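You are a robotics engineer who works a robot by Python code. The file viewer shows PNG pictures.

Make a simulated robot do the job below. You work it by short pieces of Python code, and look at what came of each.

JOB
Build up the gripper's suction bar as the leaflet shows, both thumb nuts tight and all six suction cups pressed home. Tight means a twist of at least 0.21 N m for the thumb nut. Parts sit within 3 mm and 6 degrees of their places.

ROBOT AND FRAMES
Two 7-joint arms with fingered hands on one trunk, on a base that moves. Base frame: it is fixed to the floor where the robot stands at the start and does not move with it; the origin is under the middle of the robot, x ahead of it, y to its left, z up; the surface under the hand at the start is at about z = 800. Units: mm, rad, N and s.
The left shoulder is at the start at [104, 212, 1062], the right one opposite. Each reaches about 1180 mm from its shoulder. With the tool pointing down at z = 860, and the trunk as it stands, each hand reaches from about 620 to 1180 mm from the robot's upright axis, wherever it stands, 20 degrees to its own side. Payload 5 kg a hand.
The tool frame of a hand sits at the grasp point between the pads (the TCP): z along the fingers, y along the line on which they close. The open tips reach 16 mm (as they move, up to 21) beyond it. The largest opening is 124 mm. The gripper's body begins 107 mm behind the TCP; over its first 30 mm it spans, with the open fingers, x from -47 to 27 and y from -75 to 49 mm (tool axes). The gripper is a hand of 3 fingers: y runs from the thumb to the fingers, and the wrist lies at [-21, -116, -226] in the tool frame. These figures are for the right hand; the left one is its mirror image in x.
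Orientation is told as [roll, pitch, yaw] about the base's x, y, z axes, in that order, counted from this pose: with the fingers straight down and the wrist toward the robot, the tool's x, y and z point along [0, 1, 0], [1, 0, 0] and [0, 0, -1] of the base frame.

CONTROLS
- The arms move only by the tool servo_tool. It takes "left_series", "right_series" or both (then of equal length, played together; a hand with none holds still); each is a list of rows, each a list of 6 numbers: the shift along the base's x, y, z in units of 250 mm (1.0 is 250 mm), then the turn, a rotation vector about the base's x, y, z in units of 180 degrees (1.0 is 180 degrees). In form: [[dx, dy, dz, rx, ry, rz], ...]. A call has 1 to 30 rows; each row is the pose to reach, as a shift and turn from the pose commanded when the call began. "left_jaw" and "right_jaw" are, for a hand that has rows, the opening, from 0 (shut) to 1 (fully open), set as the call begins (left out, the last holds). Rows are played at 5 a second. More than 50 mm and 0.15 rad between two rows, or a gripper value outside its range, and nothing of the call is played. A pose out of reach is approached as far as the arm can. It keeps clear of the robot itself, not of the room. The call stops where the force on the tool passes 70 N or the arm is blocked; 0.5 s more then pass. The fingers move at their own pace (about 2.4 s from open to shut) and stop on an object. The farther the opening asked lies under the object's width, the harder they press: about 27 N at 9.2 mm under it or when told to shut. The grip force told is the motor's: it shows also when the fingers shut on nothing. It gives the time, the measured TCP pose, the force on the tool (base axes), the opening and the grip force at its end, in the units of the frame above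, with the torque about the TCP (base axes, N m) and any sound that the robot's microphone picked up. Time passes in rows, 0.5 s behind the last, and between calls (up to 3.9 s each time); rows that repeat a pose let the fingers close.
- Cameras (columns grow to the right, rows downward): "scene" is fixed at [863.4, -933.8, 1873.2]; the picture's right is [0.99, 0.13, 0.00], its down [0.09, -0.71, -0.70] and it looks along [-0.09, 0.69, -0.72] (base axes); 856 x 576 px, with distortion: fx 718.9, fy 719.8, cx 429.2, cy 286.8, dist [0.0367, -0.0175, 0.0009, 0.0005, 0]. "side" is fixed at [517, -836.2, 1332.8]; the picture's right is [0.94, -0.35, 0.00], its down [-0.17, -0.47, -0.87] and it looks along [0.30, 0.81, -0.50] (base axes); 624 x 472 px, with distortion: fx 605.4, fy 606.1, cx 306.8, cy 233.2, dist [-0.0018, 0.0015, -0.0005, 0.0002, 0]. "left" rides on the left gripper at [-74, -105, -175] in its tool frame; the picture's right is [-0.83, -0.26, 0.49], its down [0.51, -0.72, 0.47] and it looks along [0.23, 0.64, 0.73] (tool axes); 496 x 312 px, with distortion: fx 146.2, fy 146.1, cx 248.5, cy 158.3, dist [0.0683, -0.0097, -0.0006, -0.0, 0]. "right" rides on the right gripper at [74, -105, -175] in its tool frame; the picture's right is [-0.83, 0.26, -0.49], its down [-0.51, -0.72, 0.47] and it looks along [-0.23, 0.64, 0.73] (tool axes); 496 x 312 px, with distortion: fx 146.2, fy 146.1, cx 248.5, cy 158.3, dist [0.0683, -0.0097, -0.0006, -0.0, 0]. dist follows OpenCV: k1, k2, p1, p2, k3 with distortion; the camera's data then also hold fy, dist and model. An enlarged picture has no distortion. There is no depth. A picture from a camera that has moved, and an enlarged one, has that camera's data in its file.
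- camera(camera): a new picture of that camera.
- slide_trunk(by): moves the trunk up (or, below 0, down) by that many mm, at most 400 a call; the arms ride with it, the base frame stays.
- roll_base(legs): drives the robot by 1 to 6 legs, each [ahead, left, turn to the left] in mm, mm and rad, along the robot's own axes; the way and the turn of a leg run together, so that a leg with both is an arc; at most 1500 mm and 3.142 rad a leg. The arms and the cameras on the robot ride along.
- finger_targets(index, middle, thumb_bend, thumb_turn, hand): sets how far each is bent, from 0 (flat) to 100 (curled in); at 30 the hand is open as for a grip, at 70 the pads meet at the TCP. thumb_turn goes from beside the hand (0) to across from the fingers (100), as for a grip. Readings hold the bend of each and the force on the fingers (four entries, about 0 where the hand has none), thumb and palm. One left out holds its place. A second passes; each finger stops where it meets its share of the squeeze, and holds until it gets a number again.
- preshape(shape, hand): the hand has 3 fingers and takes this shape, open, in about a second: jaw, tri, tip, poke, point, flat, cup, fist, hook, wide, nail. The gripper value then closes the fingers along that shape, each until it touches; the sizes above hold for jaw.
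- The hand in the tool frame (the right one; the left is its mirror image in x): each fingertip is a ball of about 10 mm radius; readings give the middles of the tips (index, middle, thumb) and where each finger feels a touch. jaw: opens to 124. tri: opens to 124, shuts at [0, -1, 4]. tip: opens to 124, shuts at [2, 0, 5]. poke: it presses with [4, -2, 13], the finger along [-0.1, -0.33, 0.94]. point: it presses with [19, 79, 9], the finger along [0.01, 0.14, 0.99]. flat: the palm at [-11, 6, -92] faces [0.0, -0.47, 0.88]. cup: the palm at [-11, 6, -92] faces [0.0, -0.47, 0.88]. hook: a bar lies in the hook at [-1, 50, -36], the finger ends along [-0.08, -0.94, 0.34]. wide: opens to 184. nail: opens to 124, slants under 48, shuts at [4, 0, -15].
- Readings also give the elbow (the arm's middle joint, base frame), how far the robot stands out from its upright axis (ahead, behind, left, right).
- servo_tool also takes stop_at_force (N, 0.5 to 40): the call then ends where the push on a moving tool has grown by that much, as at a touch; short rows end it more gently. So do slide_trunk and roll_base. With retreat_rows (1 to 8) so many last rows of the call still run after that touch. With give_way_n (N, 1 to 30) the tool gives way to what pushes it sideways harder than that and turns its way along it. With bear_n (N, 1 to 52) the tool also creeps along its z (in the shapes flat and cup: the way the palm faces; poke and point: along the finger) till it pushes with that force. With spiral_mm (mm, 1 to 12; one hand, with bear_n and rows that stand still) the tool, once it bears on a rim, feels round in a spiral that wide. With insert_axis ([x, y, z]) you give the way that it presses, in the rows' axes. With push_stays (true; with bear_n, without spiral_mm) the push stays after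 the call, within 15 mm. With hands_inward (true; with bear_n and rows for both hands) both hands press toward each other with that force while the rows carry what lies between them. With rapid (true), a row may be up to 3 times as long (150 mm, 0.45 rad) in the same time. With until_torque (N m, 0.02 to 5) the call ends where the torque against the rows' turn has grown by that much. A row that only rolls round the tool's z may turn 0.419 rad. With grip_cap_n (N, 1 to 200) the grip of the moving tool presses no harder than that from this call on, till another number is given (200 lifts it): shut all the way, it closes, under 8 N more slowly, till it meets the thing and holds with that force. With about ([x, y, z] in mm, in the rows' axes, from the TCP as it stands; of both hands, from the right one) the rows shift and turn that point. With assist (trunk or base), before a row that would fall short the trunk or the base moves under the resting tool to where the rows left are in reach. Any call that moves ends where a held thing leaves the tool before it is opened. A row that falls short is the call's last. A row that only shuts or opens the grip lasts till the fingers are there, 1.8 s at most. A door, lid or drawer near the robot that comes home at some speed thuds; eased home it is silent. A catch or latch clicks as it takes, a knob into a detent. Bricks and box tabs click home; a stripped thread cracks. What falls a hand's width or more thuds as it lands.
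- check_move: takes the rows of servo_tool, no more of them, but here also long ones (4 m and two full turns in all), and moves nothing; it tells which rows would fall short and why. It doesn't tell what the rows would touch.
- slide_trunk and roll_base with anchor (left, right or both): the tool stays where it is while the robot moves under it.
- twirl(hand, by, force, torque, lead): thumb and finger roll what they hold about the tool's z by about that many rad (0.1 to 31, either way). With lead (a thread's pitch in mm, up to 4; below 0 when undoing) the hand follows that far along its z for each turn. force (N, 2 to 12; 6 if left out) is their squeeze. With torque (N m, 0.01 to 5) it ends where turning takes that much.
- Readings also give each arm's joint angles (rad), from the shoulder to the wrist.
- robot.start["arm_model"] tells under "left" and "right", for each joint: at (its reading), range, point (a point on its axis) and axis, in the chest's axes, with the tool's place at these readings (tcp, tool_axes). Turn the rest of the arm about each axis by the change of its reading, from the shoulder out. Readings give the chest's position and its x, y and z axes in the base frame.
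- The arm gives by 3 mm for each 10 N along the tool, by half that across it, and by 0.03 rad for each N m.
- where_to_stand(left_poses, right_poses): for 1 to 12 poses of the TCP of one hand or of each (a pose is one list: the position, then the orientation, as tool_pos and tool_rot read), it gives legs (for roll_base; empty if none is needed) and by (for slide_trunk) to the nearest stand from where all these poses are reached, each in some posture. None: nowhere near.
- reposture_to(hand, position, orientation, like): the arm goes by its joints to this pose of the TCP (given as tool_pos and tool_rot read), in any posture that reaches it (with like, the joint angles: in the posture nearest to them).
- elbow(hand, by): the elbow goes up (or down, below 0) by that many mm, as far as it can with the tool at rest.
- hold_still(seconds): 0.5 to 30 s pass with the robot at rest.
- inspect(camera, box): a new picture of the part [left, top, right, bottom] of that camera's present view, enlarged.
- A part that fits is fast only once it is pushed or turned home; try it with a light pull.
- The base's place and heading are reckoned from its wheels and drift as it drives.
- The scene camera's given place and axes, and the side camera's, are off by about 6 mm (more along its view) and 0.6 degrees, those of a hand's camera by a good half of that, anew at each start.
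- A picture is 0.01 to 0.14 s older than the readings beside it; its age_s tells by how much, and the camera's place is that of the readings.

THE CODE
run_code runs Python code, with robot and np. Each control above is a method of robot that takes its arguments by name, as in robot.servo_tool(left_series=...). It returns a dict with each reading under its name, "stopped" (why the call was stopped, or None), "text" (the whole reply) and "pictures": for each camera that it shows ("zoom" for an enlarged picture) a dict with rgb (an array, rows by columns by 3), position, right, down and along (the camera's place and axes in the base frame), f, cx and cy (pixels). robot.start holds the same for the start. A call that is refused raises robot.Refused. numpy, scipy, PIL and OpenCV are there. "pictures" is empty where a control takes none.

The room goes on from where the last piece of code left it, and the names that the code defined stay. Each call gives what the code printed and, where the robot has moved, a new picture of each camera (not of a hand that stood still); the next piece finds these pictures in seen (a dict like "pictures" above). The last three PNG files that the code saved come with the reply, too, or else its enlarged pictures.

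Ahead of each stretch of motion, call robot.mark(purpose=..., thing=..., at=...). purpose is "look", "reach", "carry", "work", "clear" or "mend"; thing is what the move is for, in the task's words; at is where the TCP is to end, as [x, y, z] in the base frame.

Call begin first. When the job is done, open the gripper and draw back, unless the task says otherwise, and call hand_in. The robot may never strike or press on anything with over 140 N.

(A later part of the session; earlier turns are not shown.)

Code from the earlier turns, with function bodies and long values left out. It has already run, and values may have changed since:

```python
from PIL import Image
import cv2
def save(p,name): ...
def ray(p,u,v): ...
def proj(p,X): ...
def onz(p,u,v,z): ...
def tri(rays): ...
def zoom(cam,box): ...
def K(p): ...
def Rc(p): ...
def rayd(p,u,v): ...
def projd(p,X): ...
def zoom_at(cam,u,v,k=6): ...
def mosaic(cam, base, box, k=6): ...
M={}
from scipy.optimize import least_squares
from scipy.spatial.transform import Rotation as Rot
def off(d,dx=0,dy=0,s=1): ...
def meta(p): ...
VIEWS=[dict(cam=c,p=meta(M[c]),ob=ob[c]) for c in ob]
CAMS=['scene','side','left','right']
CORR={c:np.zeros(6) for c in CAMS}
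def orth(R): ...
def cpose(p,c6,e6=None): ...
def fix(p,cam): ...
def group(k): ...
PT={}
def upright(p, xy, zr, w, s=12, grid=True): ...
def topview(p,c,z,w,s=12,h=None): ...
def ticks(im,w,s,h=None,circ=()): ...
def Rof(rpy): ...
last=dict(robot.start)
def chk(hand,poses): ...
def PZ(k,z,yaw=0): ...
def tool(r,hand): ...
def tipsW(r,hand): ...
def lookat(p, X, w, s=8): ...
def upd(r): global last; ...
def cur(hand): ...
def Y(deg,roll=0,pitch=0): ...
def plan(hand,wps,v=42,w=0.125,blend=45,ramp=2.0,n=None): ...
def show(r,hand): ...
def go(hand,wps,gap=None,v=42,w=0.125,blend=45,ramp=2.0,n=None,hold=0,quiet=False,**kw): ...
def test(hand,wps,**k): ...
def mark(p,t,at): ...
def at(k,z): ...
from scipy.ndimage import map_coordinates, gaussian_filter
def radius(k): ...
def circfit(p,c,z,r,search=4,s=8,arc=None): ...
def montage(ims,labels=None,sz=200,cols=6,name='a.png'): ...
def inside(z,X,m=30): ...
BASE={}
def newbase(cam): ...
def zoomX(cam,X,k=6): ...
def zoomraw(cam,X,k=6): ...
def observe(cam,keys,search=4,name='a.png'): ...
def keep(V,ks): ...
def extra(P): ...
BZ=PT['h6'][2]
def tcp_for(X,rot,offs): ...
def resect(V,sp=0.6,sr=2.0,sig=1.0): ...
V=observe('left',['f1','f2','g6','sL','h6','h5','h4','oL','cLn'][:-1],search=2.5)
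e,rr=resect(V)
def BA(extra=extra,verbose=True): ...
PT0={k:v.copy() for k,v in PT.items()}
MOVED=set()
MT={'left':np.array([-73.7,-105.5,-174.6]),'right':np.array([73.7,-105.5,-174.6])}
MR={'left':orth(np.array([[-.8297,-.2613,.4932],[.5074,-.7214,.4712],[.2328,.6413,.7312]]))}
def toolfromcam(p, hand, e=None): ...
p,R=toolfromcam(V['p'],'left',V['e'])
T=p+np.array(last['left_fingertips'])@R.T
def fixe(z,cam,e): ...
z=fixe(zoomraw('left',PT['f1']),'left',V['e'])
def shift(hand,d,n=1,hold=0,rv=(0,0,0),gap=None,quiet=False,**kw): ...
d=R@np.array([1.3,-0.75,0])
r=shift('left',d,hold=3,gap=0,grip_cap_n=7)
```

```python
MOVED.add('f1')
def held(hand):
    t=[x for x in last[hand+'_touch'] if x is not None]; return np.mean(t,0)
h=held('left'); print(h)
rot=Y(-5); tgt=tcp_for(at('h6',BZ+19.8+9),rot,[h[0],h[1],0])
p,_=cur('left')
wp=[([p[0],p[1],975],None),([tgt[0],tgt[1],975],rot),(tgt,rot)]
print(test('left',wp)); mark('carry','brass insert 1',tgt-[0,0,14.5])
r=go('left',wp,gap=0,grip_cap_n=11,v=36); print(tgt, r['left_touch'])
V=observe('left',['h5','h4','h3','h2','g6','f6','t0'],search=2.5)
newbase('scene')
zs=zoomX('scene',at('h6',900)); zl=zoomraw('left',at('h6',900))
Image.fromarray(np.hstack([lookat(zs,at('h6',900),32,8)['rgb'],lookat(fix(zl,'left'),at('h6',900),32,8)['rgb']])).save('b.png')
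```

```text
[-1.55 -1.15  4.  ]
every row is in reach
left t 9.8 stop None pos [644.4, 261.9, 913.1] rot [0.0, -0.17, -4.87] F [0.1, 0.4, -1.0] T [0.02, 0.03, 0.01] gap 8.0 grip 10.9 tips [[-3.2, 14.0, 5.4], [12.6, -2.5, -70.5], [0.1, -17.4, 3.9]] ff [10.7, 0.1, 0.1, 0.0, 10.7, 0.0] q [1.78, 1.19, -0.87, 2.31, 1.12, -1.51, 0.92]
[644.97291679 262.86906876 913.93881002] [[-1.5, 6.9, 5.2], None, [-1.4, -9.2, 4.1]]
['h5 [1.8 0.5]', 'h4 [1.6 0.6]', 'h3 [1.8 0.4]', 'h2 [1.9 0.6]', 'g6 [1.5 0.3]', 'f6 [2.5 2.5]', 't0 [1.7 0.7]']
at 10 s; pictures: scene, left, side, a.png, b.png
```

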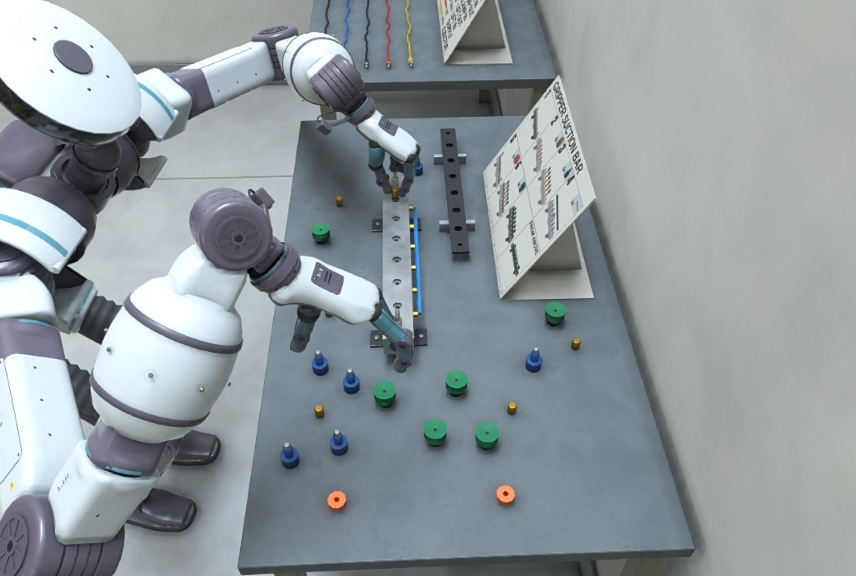

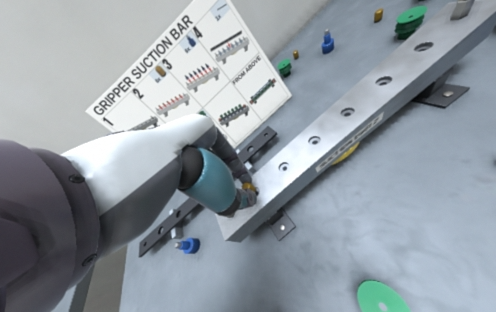

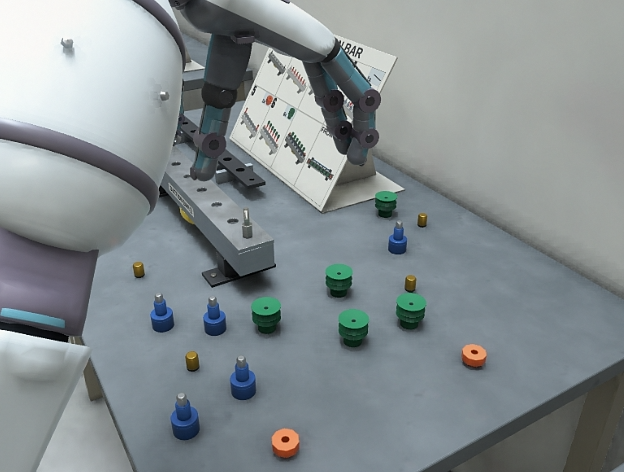

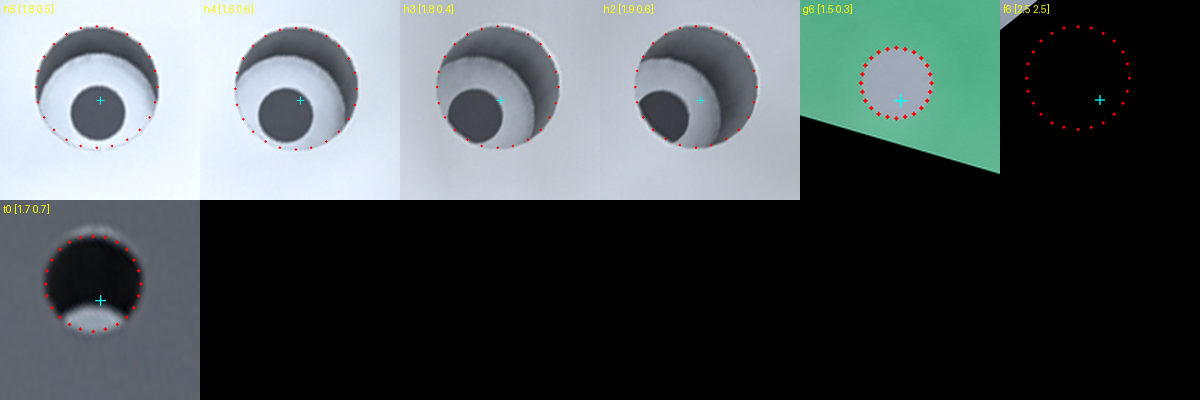

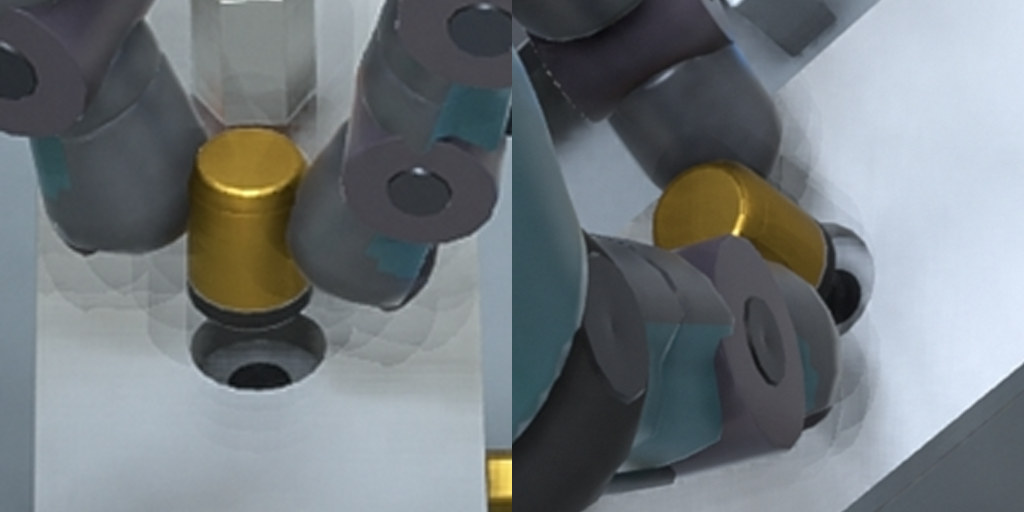

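```python
keep(V,['h5','h4','h3','h2','g6','t0']); BA()
def prof(pts,step=0.4):
    pts=np.array(pts,float); o=[]
    for a,b in zip(pts[:-1],pts[1:]):
        n=max(1,int(abs(b[1]-a[1])/step)); o+=[a+(b-a)*t for t in np.arange(n)/n]
    return np.array(o+[pts[-1]])
PROF=dict(f=prof([(8,2.9),(8,19.3),(7.5,20.8),(6.3,22)]),
 b=prof([(15,0.2),(15,21.5),(14,22.7),(8,22.7),(8,41.5),(6.8,43.6)]),
 g=prof([(12.5,0),(12.5,13.5),(19.5,17.7),(14,21.5),(19.5,26),(13,30),(20,37.5),(20,38)]),
 n=prof([(14.6,5.5),(14.6,17.2)]))
def cmask(im,kind):
    f=gaussian_filter(im.astype(float),(.7,.7,0)); R_,G_,B_=f[...,0],f[...,1],f[...,2]; I=f.sum(2)/3+25
    if kind=='f': return ((R_+G_)/2-B_)/I>0.22
    if kind=='b': return ((B_-(R_+G_)/2)/I>0.33)&((B_-G_)/I>0.2)
    if kind=='g': return (G_-np.maximum(R_,B_*0.95))/I>0.11
    if kind=='n': return (R_-B_)/I>0.2
def sdist(o,D,pose,pr):
    Rp=Rot.from_rotvec([pose[3],pose[4],0]).as_matrix(); ol=Rp.T@(o-pose[:3]); Dl=D@Rp
    t=(pr[:,1][None,:]-ol[2])/Dl[:,2:3]
    x=ol[0]+t*Dl[:,0:1]; y=ol[1]+t*Dl[:,1:2]; rho=np.hypot(x,y); s=rho-pr[:,0][None,:]
    j=s.argmin(1); i=np.arange(len(j)); nx,ny=x[i,j]/rho[i,j],y[i,j]/rho[i,j]
    sl=(nx*Dl[:,0]+ny*Dl[:,1])/Dl[:,2]
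    return s[i,j]/np.sqrt(1+sl**2)
def rays(p,uv):
    D=np.array(p['along'])+np.outer((uv[:,0]-p['cx'])/p['f'],p['right'])+np.outer((uv[:,1]-p['cy'])/p['f'],p['down']); return D/np.linalg.norm(D,axis=1,keepdims=True)
def fitpart(kind,X0,views,sp=(2,2,1),st=0.05,name='b.png',s=6,tilt0=(0,0),free=None):
    pr=PROF[kind]; H=pr[-1,1]; w=max(H*0.62,pr[:,0].max())+9; X0=np.array(X0,float); x0=np.r_[X0,tilt0]; data=[]
    for p in views:
        Q=lookat(p,X0+[0,0,H/2],w,s); m=cmask(Q['rgb'],kind).astype(np.uint8)
        cs,_=cv2.findContours(m,cv2.RETR_EXTERNAL,cv2.CHAIN_APPROX_NONE); cs=[c[:,0] for c in cs if len(c)>40]
        if not cs: data.append((Q,np.zeros((0,2)),np.zeros((0,3)))); continue
        uv=np.concatenate(cs)[::2].astype(float); D=rays(Q,uv); k=np.abs(sdist(Q['position'],D,x0,pr))<4.5; data.append((Q,uv[k],D[k]))
    x=np.r_[x0,np.zeros(len(views))]
    sg=np.r_[sp,st,st,[0.15]*len(views)]; xp=x.copy()
    def rs(x): return [sdist(Q['position'],D,x[:5],pr)+x[5+i] if len(D) else np.zeros(0) for i,(Q,uv,D) in enumerate(data)]
    for c in (2.0,1.2,0.7,0.45,0.35,0.35):
        r=np.concatenate(rs(x)); cc=np.where(r>0,c*1.6,c); W=np.where(np.abs(r)<cc*1.5,(1-(r/(cc*1.5))**2),0)
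        so=least_squares(lambda x:np.r_[np.concatenate(rs(x))*W/0.5,(x-xp)/sg],x); x=so.x
    sd=np.sqrt(np.diag(np.linalg.inv(so.jac.T@so.jac)))
    ims=[]
    for (Q,uv,D),r in zip(data,rs(x)):
        im=Q['rgb'].copy(); n=im.shape[0]; U,Vv=np.meshgrid(np.arange(0,n,2),np.arange(0,n,2))
        m=(sdist(Q['position'],rays(Q,np.c_[U.ravel(),Vv.ravel()]),x[:5],pr[::2] if len(pr)>60 else pr).reshape(U.shape)).astype(np.float32)
        m=cv2.resize(m,None,fx=2,fy=2,interpolation=cv2.INTER_LINEAR)<0
        cs,_=cv2.findContours(m.astype(np.uint8),cv2.RETR_EXTERNAL,cv2.CHAIN_APPROX_NONE)
        for c in cs:
            for u,v in c[::4,0]: im[min(v,n-1),min(u,n-1)]=(255,0,255)
        for (u,v),e in zip(uv.astype(int),r):
            if abs(e)<0.4: im[v,u]=(0,255,255)
        ims.append(im)
    if name: Image.fromarray(np.hstack(ims)).save(name)
    print('fit',kind,'base',x[:3].round(2),'tilt(deg about x,y)',np.degrees(x[3:5]).round(1),'bias',x[5:].round(2),'sd',sd[:3].round(2),np.degrees(sd[3:5]).round(1),'inl',[int((np.abs(r)<.4).sum()) for r in rs(x)])
    return x[:5],ims
F={c:fix(M[c],c) for c in CAMS}; F['left']=fixe(M['left'],'left',VIEWS[3]['e']); F['right']=fixe(M['right'],'right',VIEWS[2]['e'])
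TZ=PT0['f1'][2]-22.1; BZ=PT['h6'][2]; allim=[]
for k in ['f4','b5','g2','n2']:
    x,ims=fitpart(k[0],at(k,TZ),[F['side'],F['scene'],F['right']],name=None); print(k,(x[:3]-at(k,TZ)).round(2)); allim+=ims
montage(allim,sz=250,cols=6)
zs=fix(zoomraw('scene',at('h6',900)),'scene'); zl2=fixe(zl,'left',V['e'])
x,_=fitpart('f',at('h6',BZ+8.5),[zs,zl2]); print('base - hole',(x[:3]-PT['h6']).round(2))
print('tool from cam',toolfromcam(V['p'],'left',V['e'])[0].round(2),tgt.round(2))
```

```text
scene [-0.4 -4.2 -6.9  8.2 -4.2 -0.2] [2.3 1.6 3.  0.8 1.2 1.3]
side [ -0.3  -1.9   4.2   5.2  -4.  -10. ] [2.1 1.1 2.5 0.6 1.5 1. ]
left [ 3.   2.  -7.5  0.1  5.1  1.5] [1.3 1.3 1.5 1.2 1.5 1.4]
right [-3.3 -4.   3.3 -3.4 -0.3  2.3] [1.7 1.5 1.5 1.7 1.7 1.8]
[('s', 0.35, [0.0, 0.0, 0.0]), ('s', 0.72, [0.0, 0.0, 0.0]), ('r', 0.85, [0.1, 0.1, -0.0]), ('l', 0.64, [0.1, -0.1, 0.3]), ('l', 0.26, [0.2, 0.3, -0.4]), ('l', 0.36, [0.3, -0.3, 0.1]), ('l', 0.28, [-0.7, -0.1, -0.1])]
z {'b': 853.3, 'bar': 885.1, 'f': 822.0, 'g': 834.5, 'lf': 802.3, 'n': 817.2, 'o': 808.9, 's': 931.1, 'strip': 833.1} h3 [674.4  78.9 885.1] sd xy [1.35 1.37]
fit f base [ 921.91 -194.68  800.79] tilt(deg about x,y) [ 0.4 -0.1] bias [0.42 0.48 0.48] sd [0.1  0.13 0.08] [0.6 0.5] inl [185, 167, 129]
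f4 [ 0.37 -0.17  0.88]
fit b base [958.04 -87.44 800.04] tilt(deg about x,y) [ 0.5 -0.7] bias [0.29 0.16 0.31] sd [0.07 0.08 0.07] [0.2 0.2] inl [295, 235, 275]
b5 [0.47 0.59 0.13]
fit g base [ 819.51 -163.    800.28] tilt(deg about x,y) [ 0.  -0.2] bias [0.07 0.09 0.06] sd [0.05 0.07 0.  ] [0.2 0.1] inl [416, 370, 378]
g2 [0.06 0.31 0.37]
fit n base [ 919.07 -362.98  799.89] tilt(deg about x,y) [-1.7 -1.9] bias [-0.16 -0.07 -0.14] sd [0.12 0.12 0.07] [0.6 0.6] inl [166, 242, 191]
n2 [ 0.53 -0.08 -0.02]
fit f base [642.81 263.19 894.06] tilt(deg about x,y) [ 2.8 -1. ] bias [0.31 0.41] sd [0.17 0.22 0.12] [0.8 0.8] inl [121, 100]
base - hole [-0.61  0.87  8.93]
tool from cam [645.08 263.22 912.31] [644.97 262.87 913.94]
at 10 s; pictures: a.png, b.png
```

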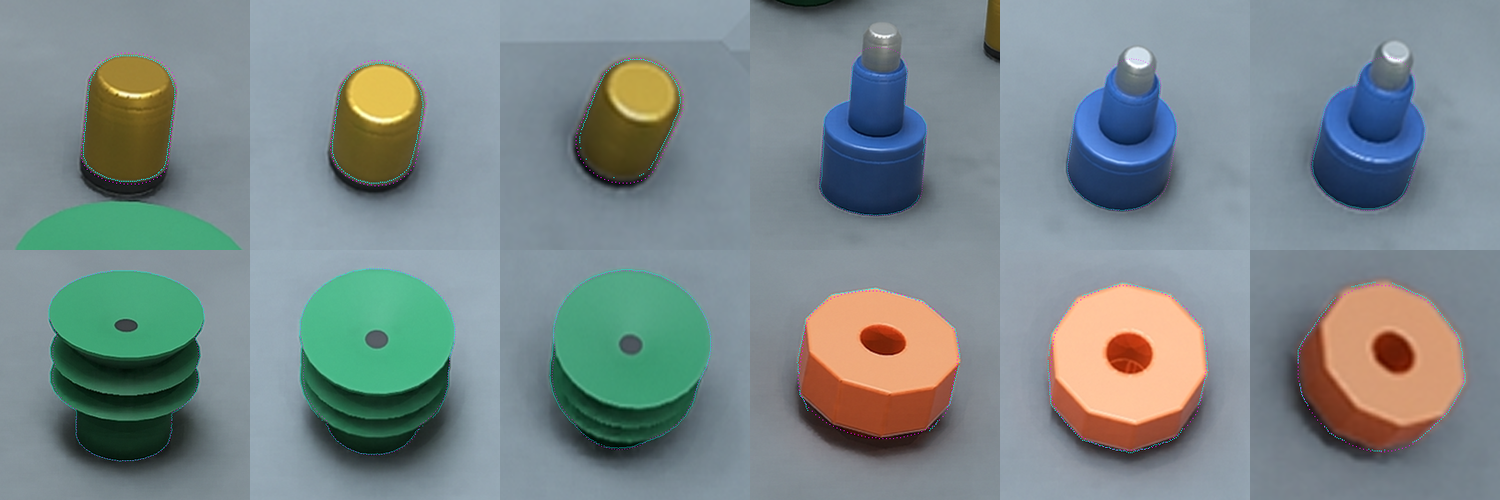

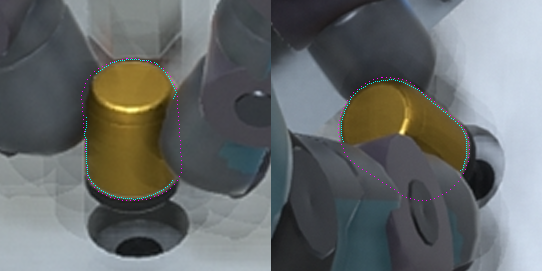

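```python
PROF['f']=prof([(7.6,3.9),(7.6,19.6),(7.1,21.2),(5.9,22.4)])
def rowsrun(hand,ds,gap=None,quiet=False,**kw):
    rows=[[float(x) for x in np.r_[np.array(d[:3])/250,(np.array(d[3:])/np.pi if len(d)>3 else np.zeros(3))]] for d in ds]
    a={hand+'_series':rows}
    if gap is not None: a[hand+'_jaw']=float(gap/124)
    r=upd(robot.servo_tool(**a,**kw))
    if not quiet: show(r,hand)
    return r
dx,dy=0.65,-0.85
r=rowsrun('left',[(dx,dy,-z) for z in (2,5,7.5,9.5,11.5,13,14.2,15.2)],stop_at_force=4)
print(r['left_touch'])
zs=zoomX('scene',at('h6',900)); newbase('left'); zl=zoomX('left',at('h6',900))
x,_=fitpart('f',at('h6',last['left_tool_pos'][2]-19.5),[zs,zl]); print('base - hole',(x[:3]-PT['h6']).round(2))
```

```text
left t 12.0 stop stopped in row 8 (left hand): the force on the tool changed by as much as was asked; the commanded pose now lies on the row's line, as far along as the tool got pos [644.5, 261.5, 902.0] rot [0.0, -0.29, -4.93] F [-0.2, -0.5, 0.4] T [0.0, -0.03, -0.05] gap 8.6 grip 10.8 tips [[-3.1, 12.7, 5.7], [12.6, -2.5, -70.5], [0.3, -17.0, 2.4]] ff [11.6, 0.1, 0.0, 0.0, 10.8, 0.0] q [1.76, 1.19, -0.87, 2.31, 1.09, -1.49, 0.92]
[[-2.9, 6.2, 6.2], None, [-1.6, -8.9, 3.9]]
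fit f base [642.34 263.02 881.96] tilt(deg about x,y) [2.  3.8] bias [-0.06 -0.3 ] sd [0.17 0.29 0.13] [1.  0.7] inl [130, 63]
base - hole [-1.08  0.7  -3.16]
at 12 s; pictures: scene, left, side, b.png
```

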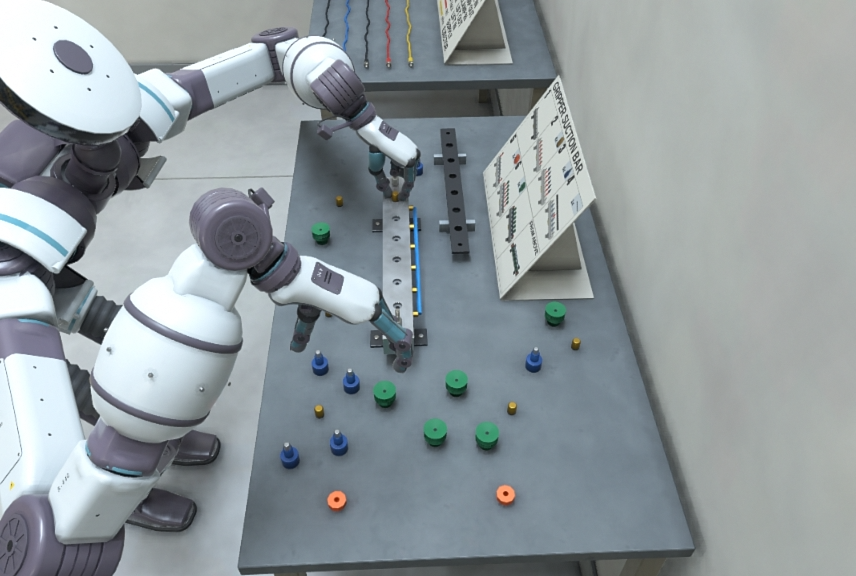

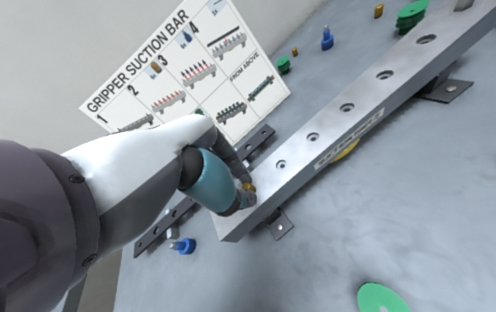

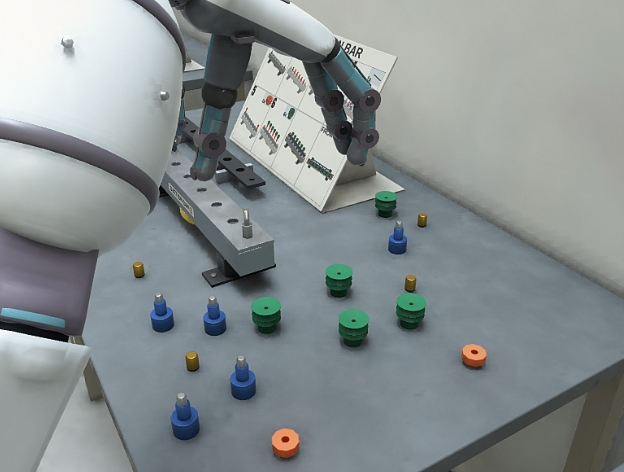

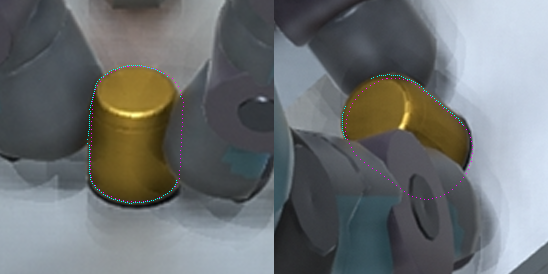

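```python
p,_=cur('left')
for yw in (-40,-50,-60,-70):
    print(yw,test('left',[([p[0],p[1],950],None),(at('f2',940),Y(yw)),(at('f2',819),None)]))
```

```text
-40 every row is in reach
-50 every row is in reach
-60 every row is in reach
-70 every row is in reach
at 12 s; pictures: scene, side
```

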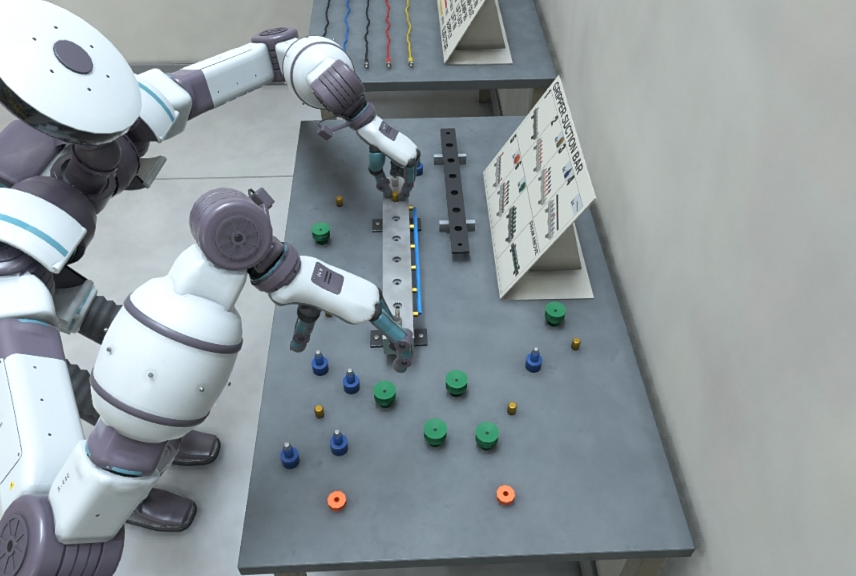

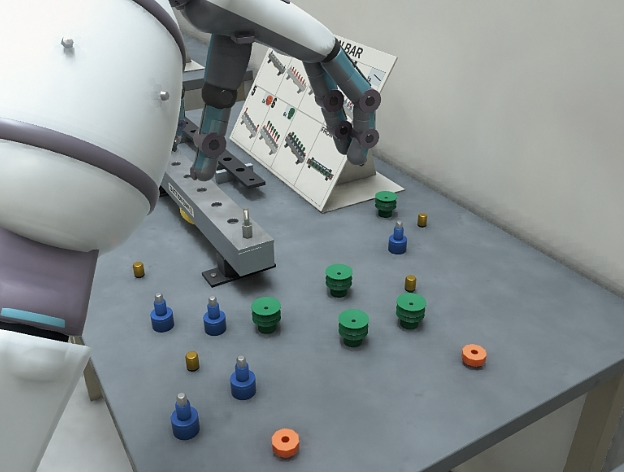

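```python
def leave(hand,wps,gap,wait=2,quiet=False,**k):
    kw={a:k.pop(a) for a in list(k) if a not in('v','w','blend','ramp','n')}
    rows=[[0.]*6]*wait+plan(hand,wps,**k)
    r=upd(robot.servo_tool(**{hand+'_series':rows,hand+'_jaw':float(gap/124)},**kw))
    if not quiet: show(r,hand)
    return r
PIN={'left':np.array([-1.6,-0.3,0]),'right':np.array([1.6,-0.3,0])}
rot=Y(-55); tg=tcp_for(at('f2',TZ+20.8),rot,PIN['left'])
mark('clear','brass insert 1',[p[0],p[1],950])
r=leave('left',[([p[0],p[1],955],None),([tg[0],tg[1],955],rot),([tg[0],tg[1],856],rot)],gap=30)
V=observe('left',['f2','g6','sL','h5','h4','oL','f6'],search=3)
zs=zoomX('scene',at('h6',900)); zl=zoomraw('left',at('h6',900))
```

```text
left t 16.4 stop None pos [501.4, 329.1, 854.1] rot [-0.06, 0.17, -55.0] F [0.0, -0.1, 0.3] T [-0.02, 0.01, -0.02] gap 31.6 grip 0.1 tips [[-1.1, 25.5, 5.5], [12.2, -4.1, -56.7], [0.1, -25.5, 3.6]] ff [0.0, 0.0, 0.0, 0.1, 0.0, 0.0] q [1.56, 1.7, -0.9, 2.37, 1.84, -0.9, -0.34]
['f2 [0.1 0.6]', 'g6 [0.3 0.1]', 'sL [ 1.7 -3. ]', 'h5 [-1.6  3.1]', 'h4 [ 1.2 -0.1]', 'oL [2.9 2.4]', 'f6 [ 0.8 -1. ]']
at 16 s; pictures: scene, left, side, a.png
```

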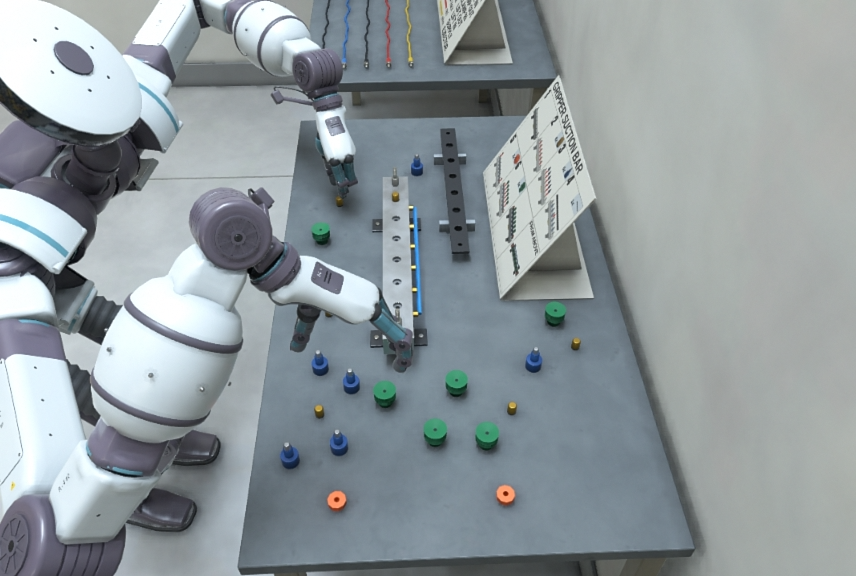

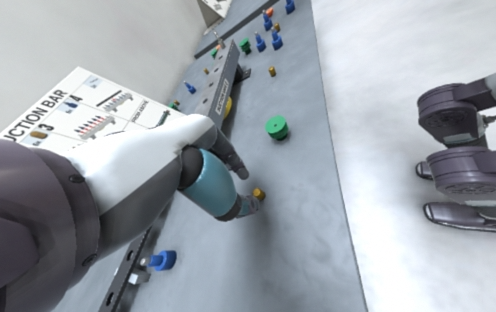

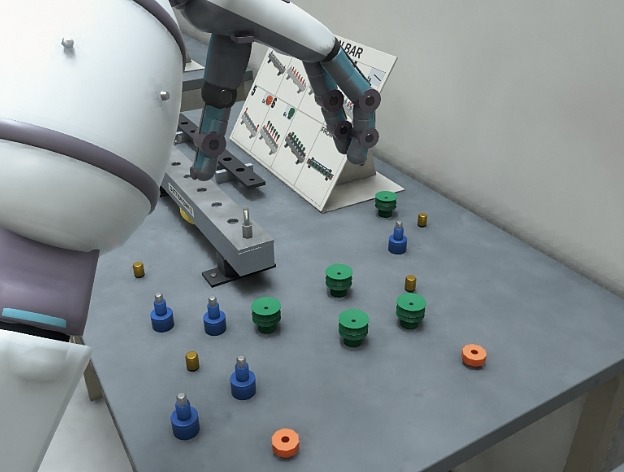

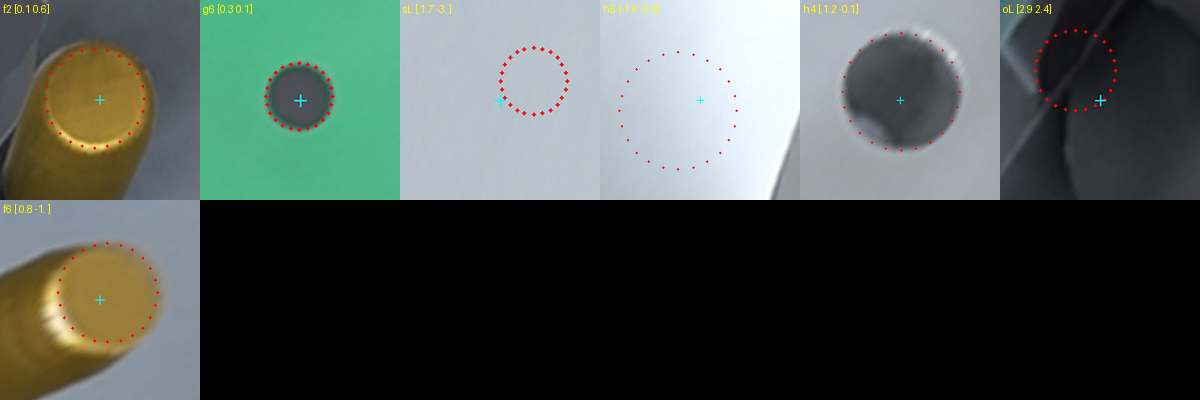

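```python
x,ims=fitpart('f',at('h6',BZ-5),[zs],sp=(.3,.3,3),st=0.02,s=9); print('base - hole',(x[:3]-PT['h6']).round(2))
V=observe('left',['f2','g6','h4','h3','h2','oR','g1','b1','b2'],search=3)
```

```text
fit f base [643.22 262.3  880.48] tilt(deg about x,y) [1.4 0.4] bias [0.08] sd [0.11 0.29 0.33] [1.  0.4] inl [232]
base - hole [-0.2  -0.02 -4.65]
['f2 [0.1 0.6]', 'g6 [0.3 0.1]', 'h4 [ 1.2 -0.1]', 'h3 [ 1.3 -0.6]', 'h2 [ 1.3 -0.5]', 'oR [ 0.4 -0.1]', 'g1 [0.7 0.1]', 'b1 [ 1.3 -1. ]', 'b2 [-0.4  2.1]']
at 16 s; pictures: b.png, a.png
```

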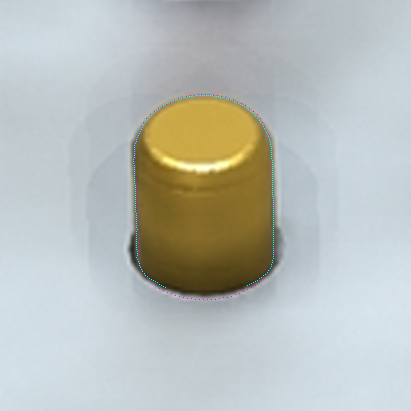

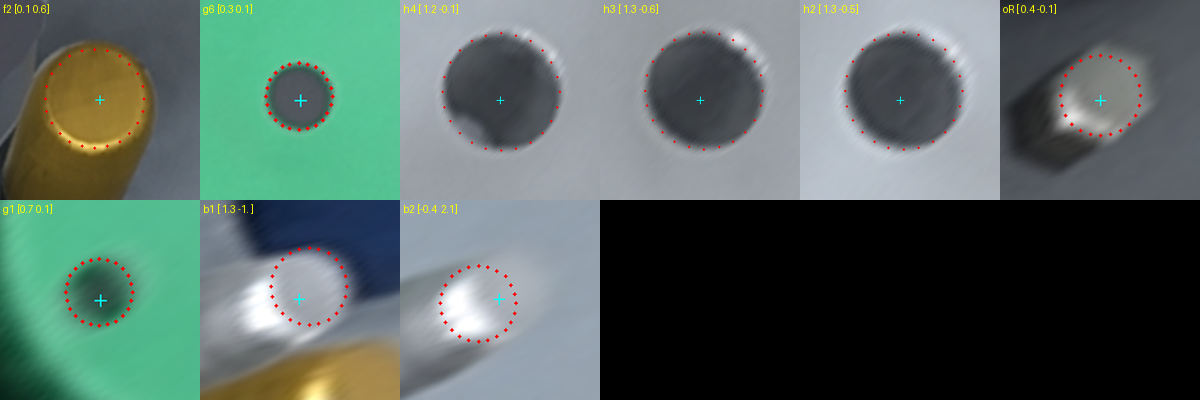

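```python
keep(V,['f2','g6','h4','h3','h2','oR','g1']); BA()
TZ=PT0['f1'][2]-22.1; BZ=PT['h6'][2]
LOG={'left':[np.array([-73.68,-106.3,-174.82]),np.array([-73.46,-105.43,-173.3])],'right':[np.array([73.38,-106.68,-175.32])]}
def logmount(hand):
    p,R=tool(last,hand); m=R.T@(BASE[hand]['position']-p); LOG[hand].append(m)
    allm=[x*[-1,1,1] for x in LOG['right']]+LOG['left']+[np.array([-74,-105,-175.])]*2
    MT['left']=np.mean(allm,0); MT['right']=MT['left']*[-1,1,1]; return m
print(logmount('left'),MT['left'])
def best(hand,V):
    e=V['e'] if 'e' in V else resect(V)[0]
    pc,Rc_=toolfromcam(V['p'],hand,e); p,R=tool(last,hand); print('tool by cam',pc.round(2),'read',p)
    return 0.7*pc+0.3*p
pe=best('left',V)
rot=Y(-55); tg=tcp_for(at('f2',TZ+20.8),rot,PIN['left']); d=tg-pe; print(d)
mark('reach','brass insert 2',tg)
p,_=cur('left'); r=go('left',[(p+d*[1,1,.35],rot),(p+d,rot)],gap=26,v=20,blend=8,ramp=1.5)
r=shift('left',[0,0,0],hold=2,gap=0,grip_cap_n=7); print(r['left_touch'])
newbase('left'); zl=zoomX('left',PT['f2']); zs=zoomX('scene',PT['f2'])
x,_=fitpart('f',at('f2',TZ),[zs,zl]); print((x[:3]-at('f2',TZ)).round(2))
```

```text
scene [-0.3 -4.5 -6.2  8.3 -4.4 -0.4] [2.2 1.4 2.9 0.8 1.2 1.3]
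side [ -0.5  -2.2   4.9   5.3  -4.2 -10.1] [1.9 1.1 2.3 0.6 1.4 0.9]
left [ 2.5  2.1 -7.  -0.2  4.8  1.3] [0.8 0.9 1.  1.1 1.3 1.3]
right [-3.8 -4.4  3.4 -3.2 -0.4  2.2] [1.5 1.2 1.3 1.7 1.7 1.7]
[('s', 0.35, [0.0, 0.0, 0.0]), ('s', 0.72, [0.0, 0.0, 0.0]), ('r', 0.85, [0.1, 0.2, -0.0]), ('l', 0.65, [0.1, -0.2, 0.3]), ('l', 0.25, [0.1, 0.4, -0.3]), ('l', 0.34, [0.2, -0.2, 0.2]), ('l', 0.27, [-0.7, -0.1, -0.0]), ('l', 0.28, [0.0, -0.1, -0.3])]
z {'b': 853.3, 'bar': 885.1, 'f': 822.0, 'g': 834.5, 'lf': 802.3, 'n': 817.2, 'o': 808.9, 's': 931.1, 'strip': 833.1} h3 [674.8  79.4 885.1] sd xy [0.89 0.98]
[ -74.25095091 -106.22064606 -175.20796397] [ -73.79515848 -105.77177434 -174.77466066]
tool by cam [500.53 329.19 854.07] read [501.4 329.1 854.1]
[  0.04020788   0.06082341 -33.37489987]
left t 17.4 stop None pos [500.8, 329.2, 821.6] rot [0.17, 0.06, -54.95] F [0.0, 0.4, -0.6] T [0.04, -0.01, 0.01] gap 25.5 grip 0.0 tips [[-1.9, 23.1, 5.2], [13.4, -3.8, -55.3], [0.3, -22.9, 2.7]] ff [0.0, 0.0, 0.0, 0.0, 0.0, 0.0] q [1.51, 1.7, -0.95, 2.37, 1.78, -0.83, -0.35]
left t 19.2 stop None pos [500.8, 329.4, 821.6] rot [0.4, -0.06, -54.95] F [-1.3, 0.0, -0.1] T [0.02, 0.0, 0.02] gap 11.3 grip 7.0 tips [[-3.4, 13.9, 4.9], [11.7, -3.4, -66.4], [0.3, -17.5, 3.3]] ff [6.1, 0.0, 0.0, 0.0, 6.0, 0.0] q [1.51, 1.7, -0.95, 2.37, 1.78, -0.83, -0.35]
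[[-2.1, 6.3, 5.8], None, [-0.9, -8.8, 2.9]]
fit f base [498.28 330.32 801.04] tilt(deg about x,y) [ 0.7 -0.9] bias [-0.1   0.18] sd [0.23 0.23 0.16] [0.9 0.9] inl [66, 112]
[-1.06  1.77  1.14]
at 19 s; pictures: scene, left, side, b.png
```

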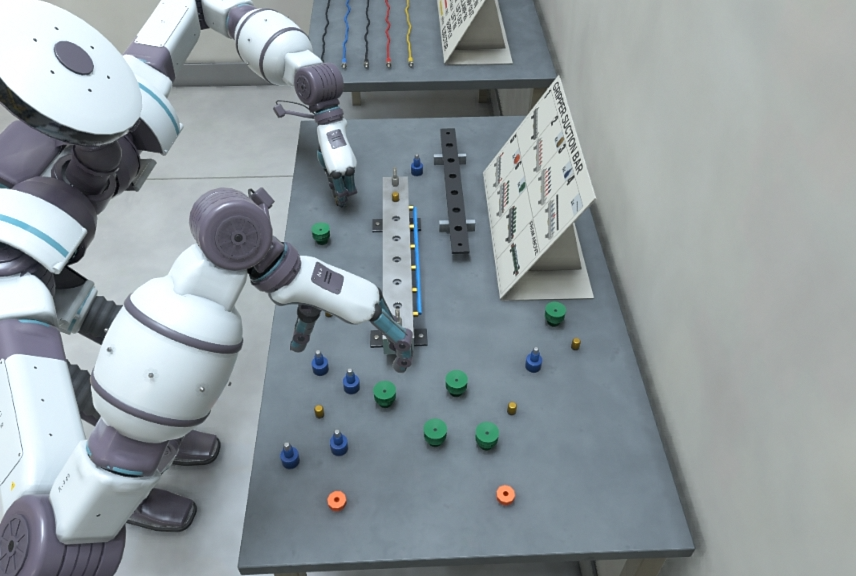

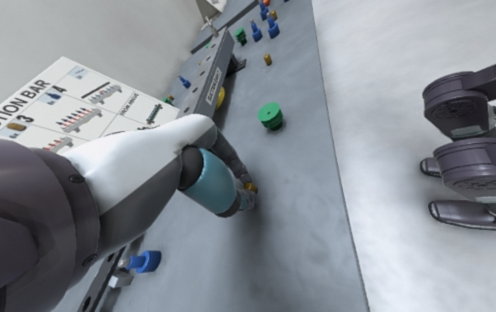

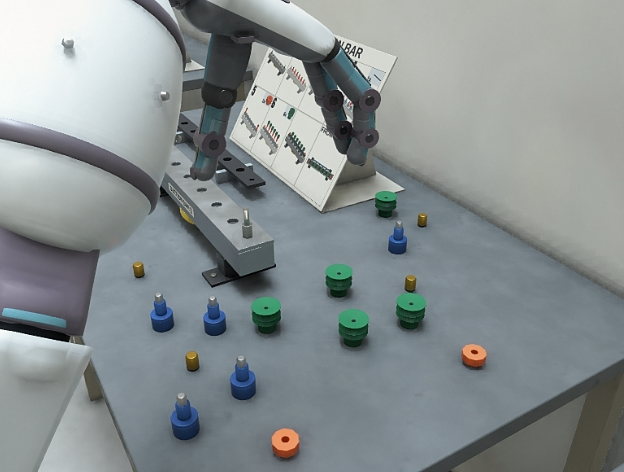

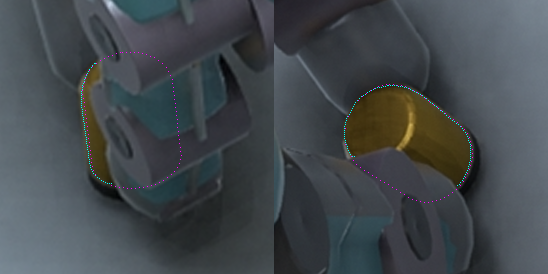

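```python
MOVED.add('f2'); PIN['left']=np.array([-1.6,-0.9,0]); PIN['right']=np.array([1.6,-0.9,0])
def autoobs(cam,keys,search=2.5,name='a.png',thr=1.2):
    V=observe(cam,keys,search,name)
    while True:
        e,rr=resect(V); n=np.linalg.norm(rr,axis=1); j=n.argmax()
        if n[j]<thr or len(n)<=2: break
        k=list(V['ob'])[j]; print('drop',k,round(n[j],1)); V['ob'].pop(k)
    V['e']=e; logmount(cam); print('e',e.round(2),'res',n.round(1)); return V
h=held('left'); rot=Y(-5); tgt=tcp_for(at('h5',BZ+21.2+8),rot,[h[0],h[1],0]); p,_=cur('left')
mark('carry','brass insert 2',tgt-[0,0,13])
r=go('left',[([p[0],p[1],950],None),([tgt[0],tgt[1],950],rot),(tgt,rot)],gap=0,grip_cap_n=9,v=36); print(tgt, r['left_touch'])
V=autoobs('left',['h4','h3','h2','h1','t0','oL'],name=None or 'a.png')
zs=zoomX('scene',at('h5',900)); zl=fixe(zoomraw('left',at('h5',900)),'left',V['e'])
x,_=fitpart('f',at('h5',BZ+8),[zs,zl]); print('base - hole',(x[:3]-PT['h5']).round(2)); best('left',V)
```

```text
left t 22.3 stop None pos [655.0, 202.0, 913.6] rot [-0.06, -0.11, -5.1] F [-0.1, -0.6, 0.8] T [0.01, -0.02, 0.0] gap 9.4 grip 9.0 tips [[-3.2, 12.7, 6.8], [12.6, -3.5, -71.4], [0.4, -17.6, 3.2]] ff [8.2, 0.1, 0.0, 0.1, 8.3, 0.1] q [1.82, 1.03, -0.9, 2.3, 1.05, -1.61, 1.0]
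[655.51728295 202.98672178 914.31650155] [[-3.1, 7.1, 5.0], None, [-1.4, -8.9, 2.8]]
['h4 [0.8 0.4]', 'h3 [0.8 0.3]', 'h2 [0.8 0.3]', 'h1 [0.8 0.2]', 't0 [1.  0.3]', 'oL [1.1 0.4]']
e [-0.58 -0.28  0.07  0.98 -0.76  0.42] res [0.2 0.1 0.3 0.2 0.3 0.5]
fit f base [653.08 201.35 893.01] tilt(deg about x,y) [1.3 0.4] bias [0.04 0.08] sd [0.15 0.22 0.11] [0.8 0.7] inl [136, 110]
base - hole [-1.06 -0.25  7.89]
tool by cam [655.61 203.04 913.25] read [655.  202.  913.6]
at 22 s; pictures: scene, left, side, a.png, b.png
```

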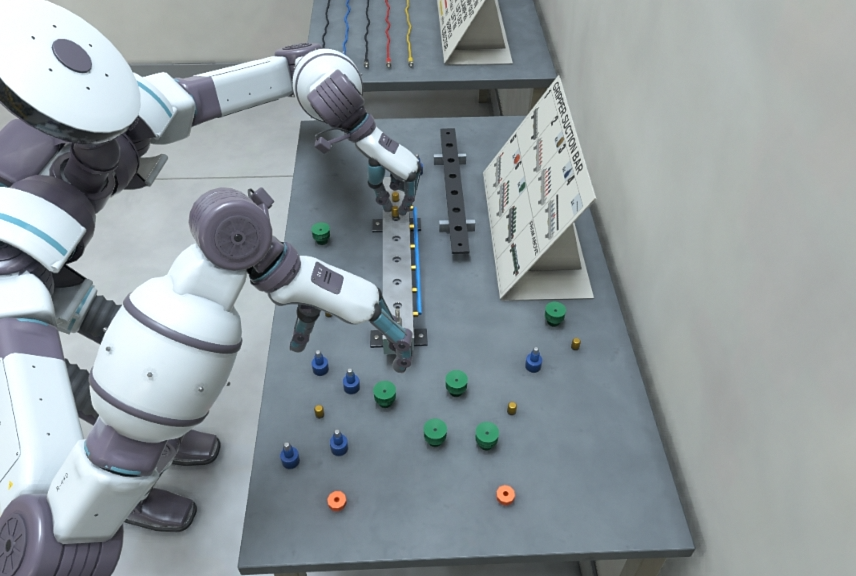

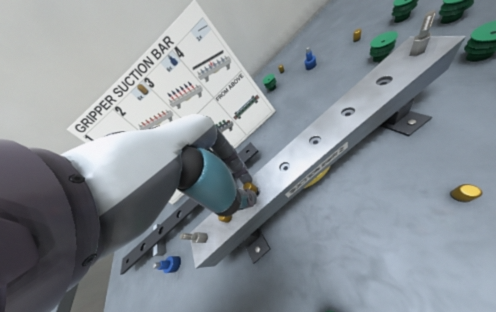

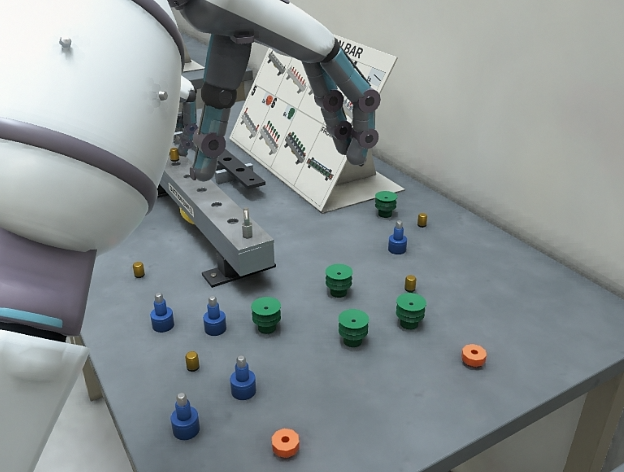

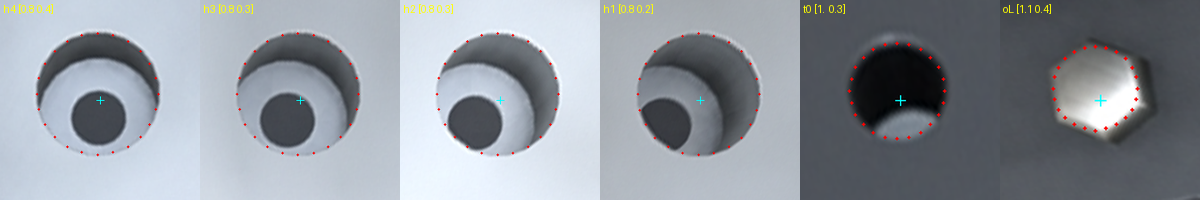

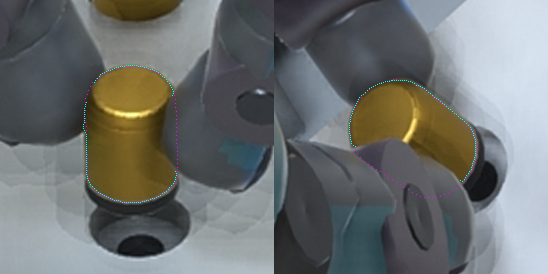

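```python
VIEWS.append(V)
def seat(hand,dx,dy,depth,force=4,slow=7,quiet=False,**kw):
    zs_=[]; z=0
    while z<depth-1e-6:
        z=min(depth,z+(2.0 if z==0 or depth-z<slow+1 else 3.5)); zs_.append(z)
    z0=last[hand+'_tool_pos'][2]
    r=rowsrun(hand,[(dx,dy,-z) for z in zs_],stop_at_force=force,quiet=quiet,**kw)
    went=z0-last[hand+'_tool_pos'][2]; print('went',round(went,1),'of',round(depth,1),last.get(hand+'_touch')); return r,went
r,went=seat('left',1.05,0.25,12.7)
if went>10:
    p,_=cur('left'); rot=Y(-20); tg=tcp_for(at('f6',TZ+20.8),rot,PIN['left'])
    wp=[([p[0],p[1],950],None),([tg[0],tg[1],950],rot),([tg[0],tg[1],856],rot)]; print(test('left',wp+[(tg,rot)]))
    mark('reach','brass insert 3',tg)
    r=leave('left',wp,gap=30)
    V=autoobs('left',['f6','g1','b1','b2','f3','oR','h1','h2'])
    zs=zoomX('scene',at('h5',900)); x,ims=fitpart('f',at('h5',BZ-5),[zs],sp=(.3,.3,3),st=0.02); print('base - hole',(x[:3]-PT['h5']).round(2))
```

```text
left t 23.9 stop None pos [656.3, 203.8, 903.3] rot [-0.06, -0.11, -5.1] F [0.0, 0.9, -0.2] T [-0.02, 0.0, -0.01] gap 10.1 grip 8.9 tips [[-3.2, 12.7, 6.8], [12.6, -3.5, -71.4], [-1.0, -17.6, 3.2]] ff [8.5, 0.1, 0.1, 0.0, 8.6, 0.0] q [1.8, 1.03, -0.91, 2.3, 1.03, -1.6, 1.0]
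went 10.3 of 12.7 [[-3.3, 6.9, 4.9], None, [-1.7, -8.8, 3.5]]
every row is in reach
left t 28.0 stop None pos [551.4, -9.5, 854.0] rot [-0.17, -0.11, -20.0] F [0.9, -0.8, -0.5] T [-0.02, -0.02, 0.02] gap 29.3 grip 0.1 tips [[-2.5, 24.7, 5.6], [11.9, -4.1, -57.5], [-0.3, -26.4, 3.3]] ff [0.0, 0.0, 0.0, 0.0, 0.0, 0.0] q [1.9, 0.65, -1.2, 2.45, 0.89, -1.71, 1.25]
['f6 [-0.2  0.7]', 'g1 [0.1 1.7]', 'b1 [-0.3  2.1]', 'b2 [0.6 1.8]', 'f3 [0.5 1. ]', 'oR [-0.1  1.2]', 'h1 [-0.   1.1]', 'h2 [-4.8  2.9]']
drop h2 9.1
drop b1 2.9
drop b2 2.3
e [-0.09 -0.32  0.06 -1.78 -1.43 -1.64] res [0.4 0.9 0.4 0.4 0.2]
fit f base [654.49 201.66 879.47] tilt(deg about x,y) [0.6 0.4] bias [0.04] sd [0.13 0.29 0.37] [1.1 0.5] inl [140]
base - hole [ 0.34  0.06 -5.64]
at 28 s; pictures: scene, left, side, a.png, b.png
```

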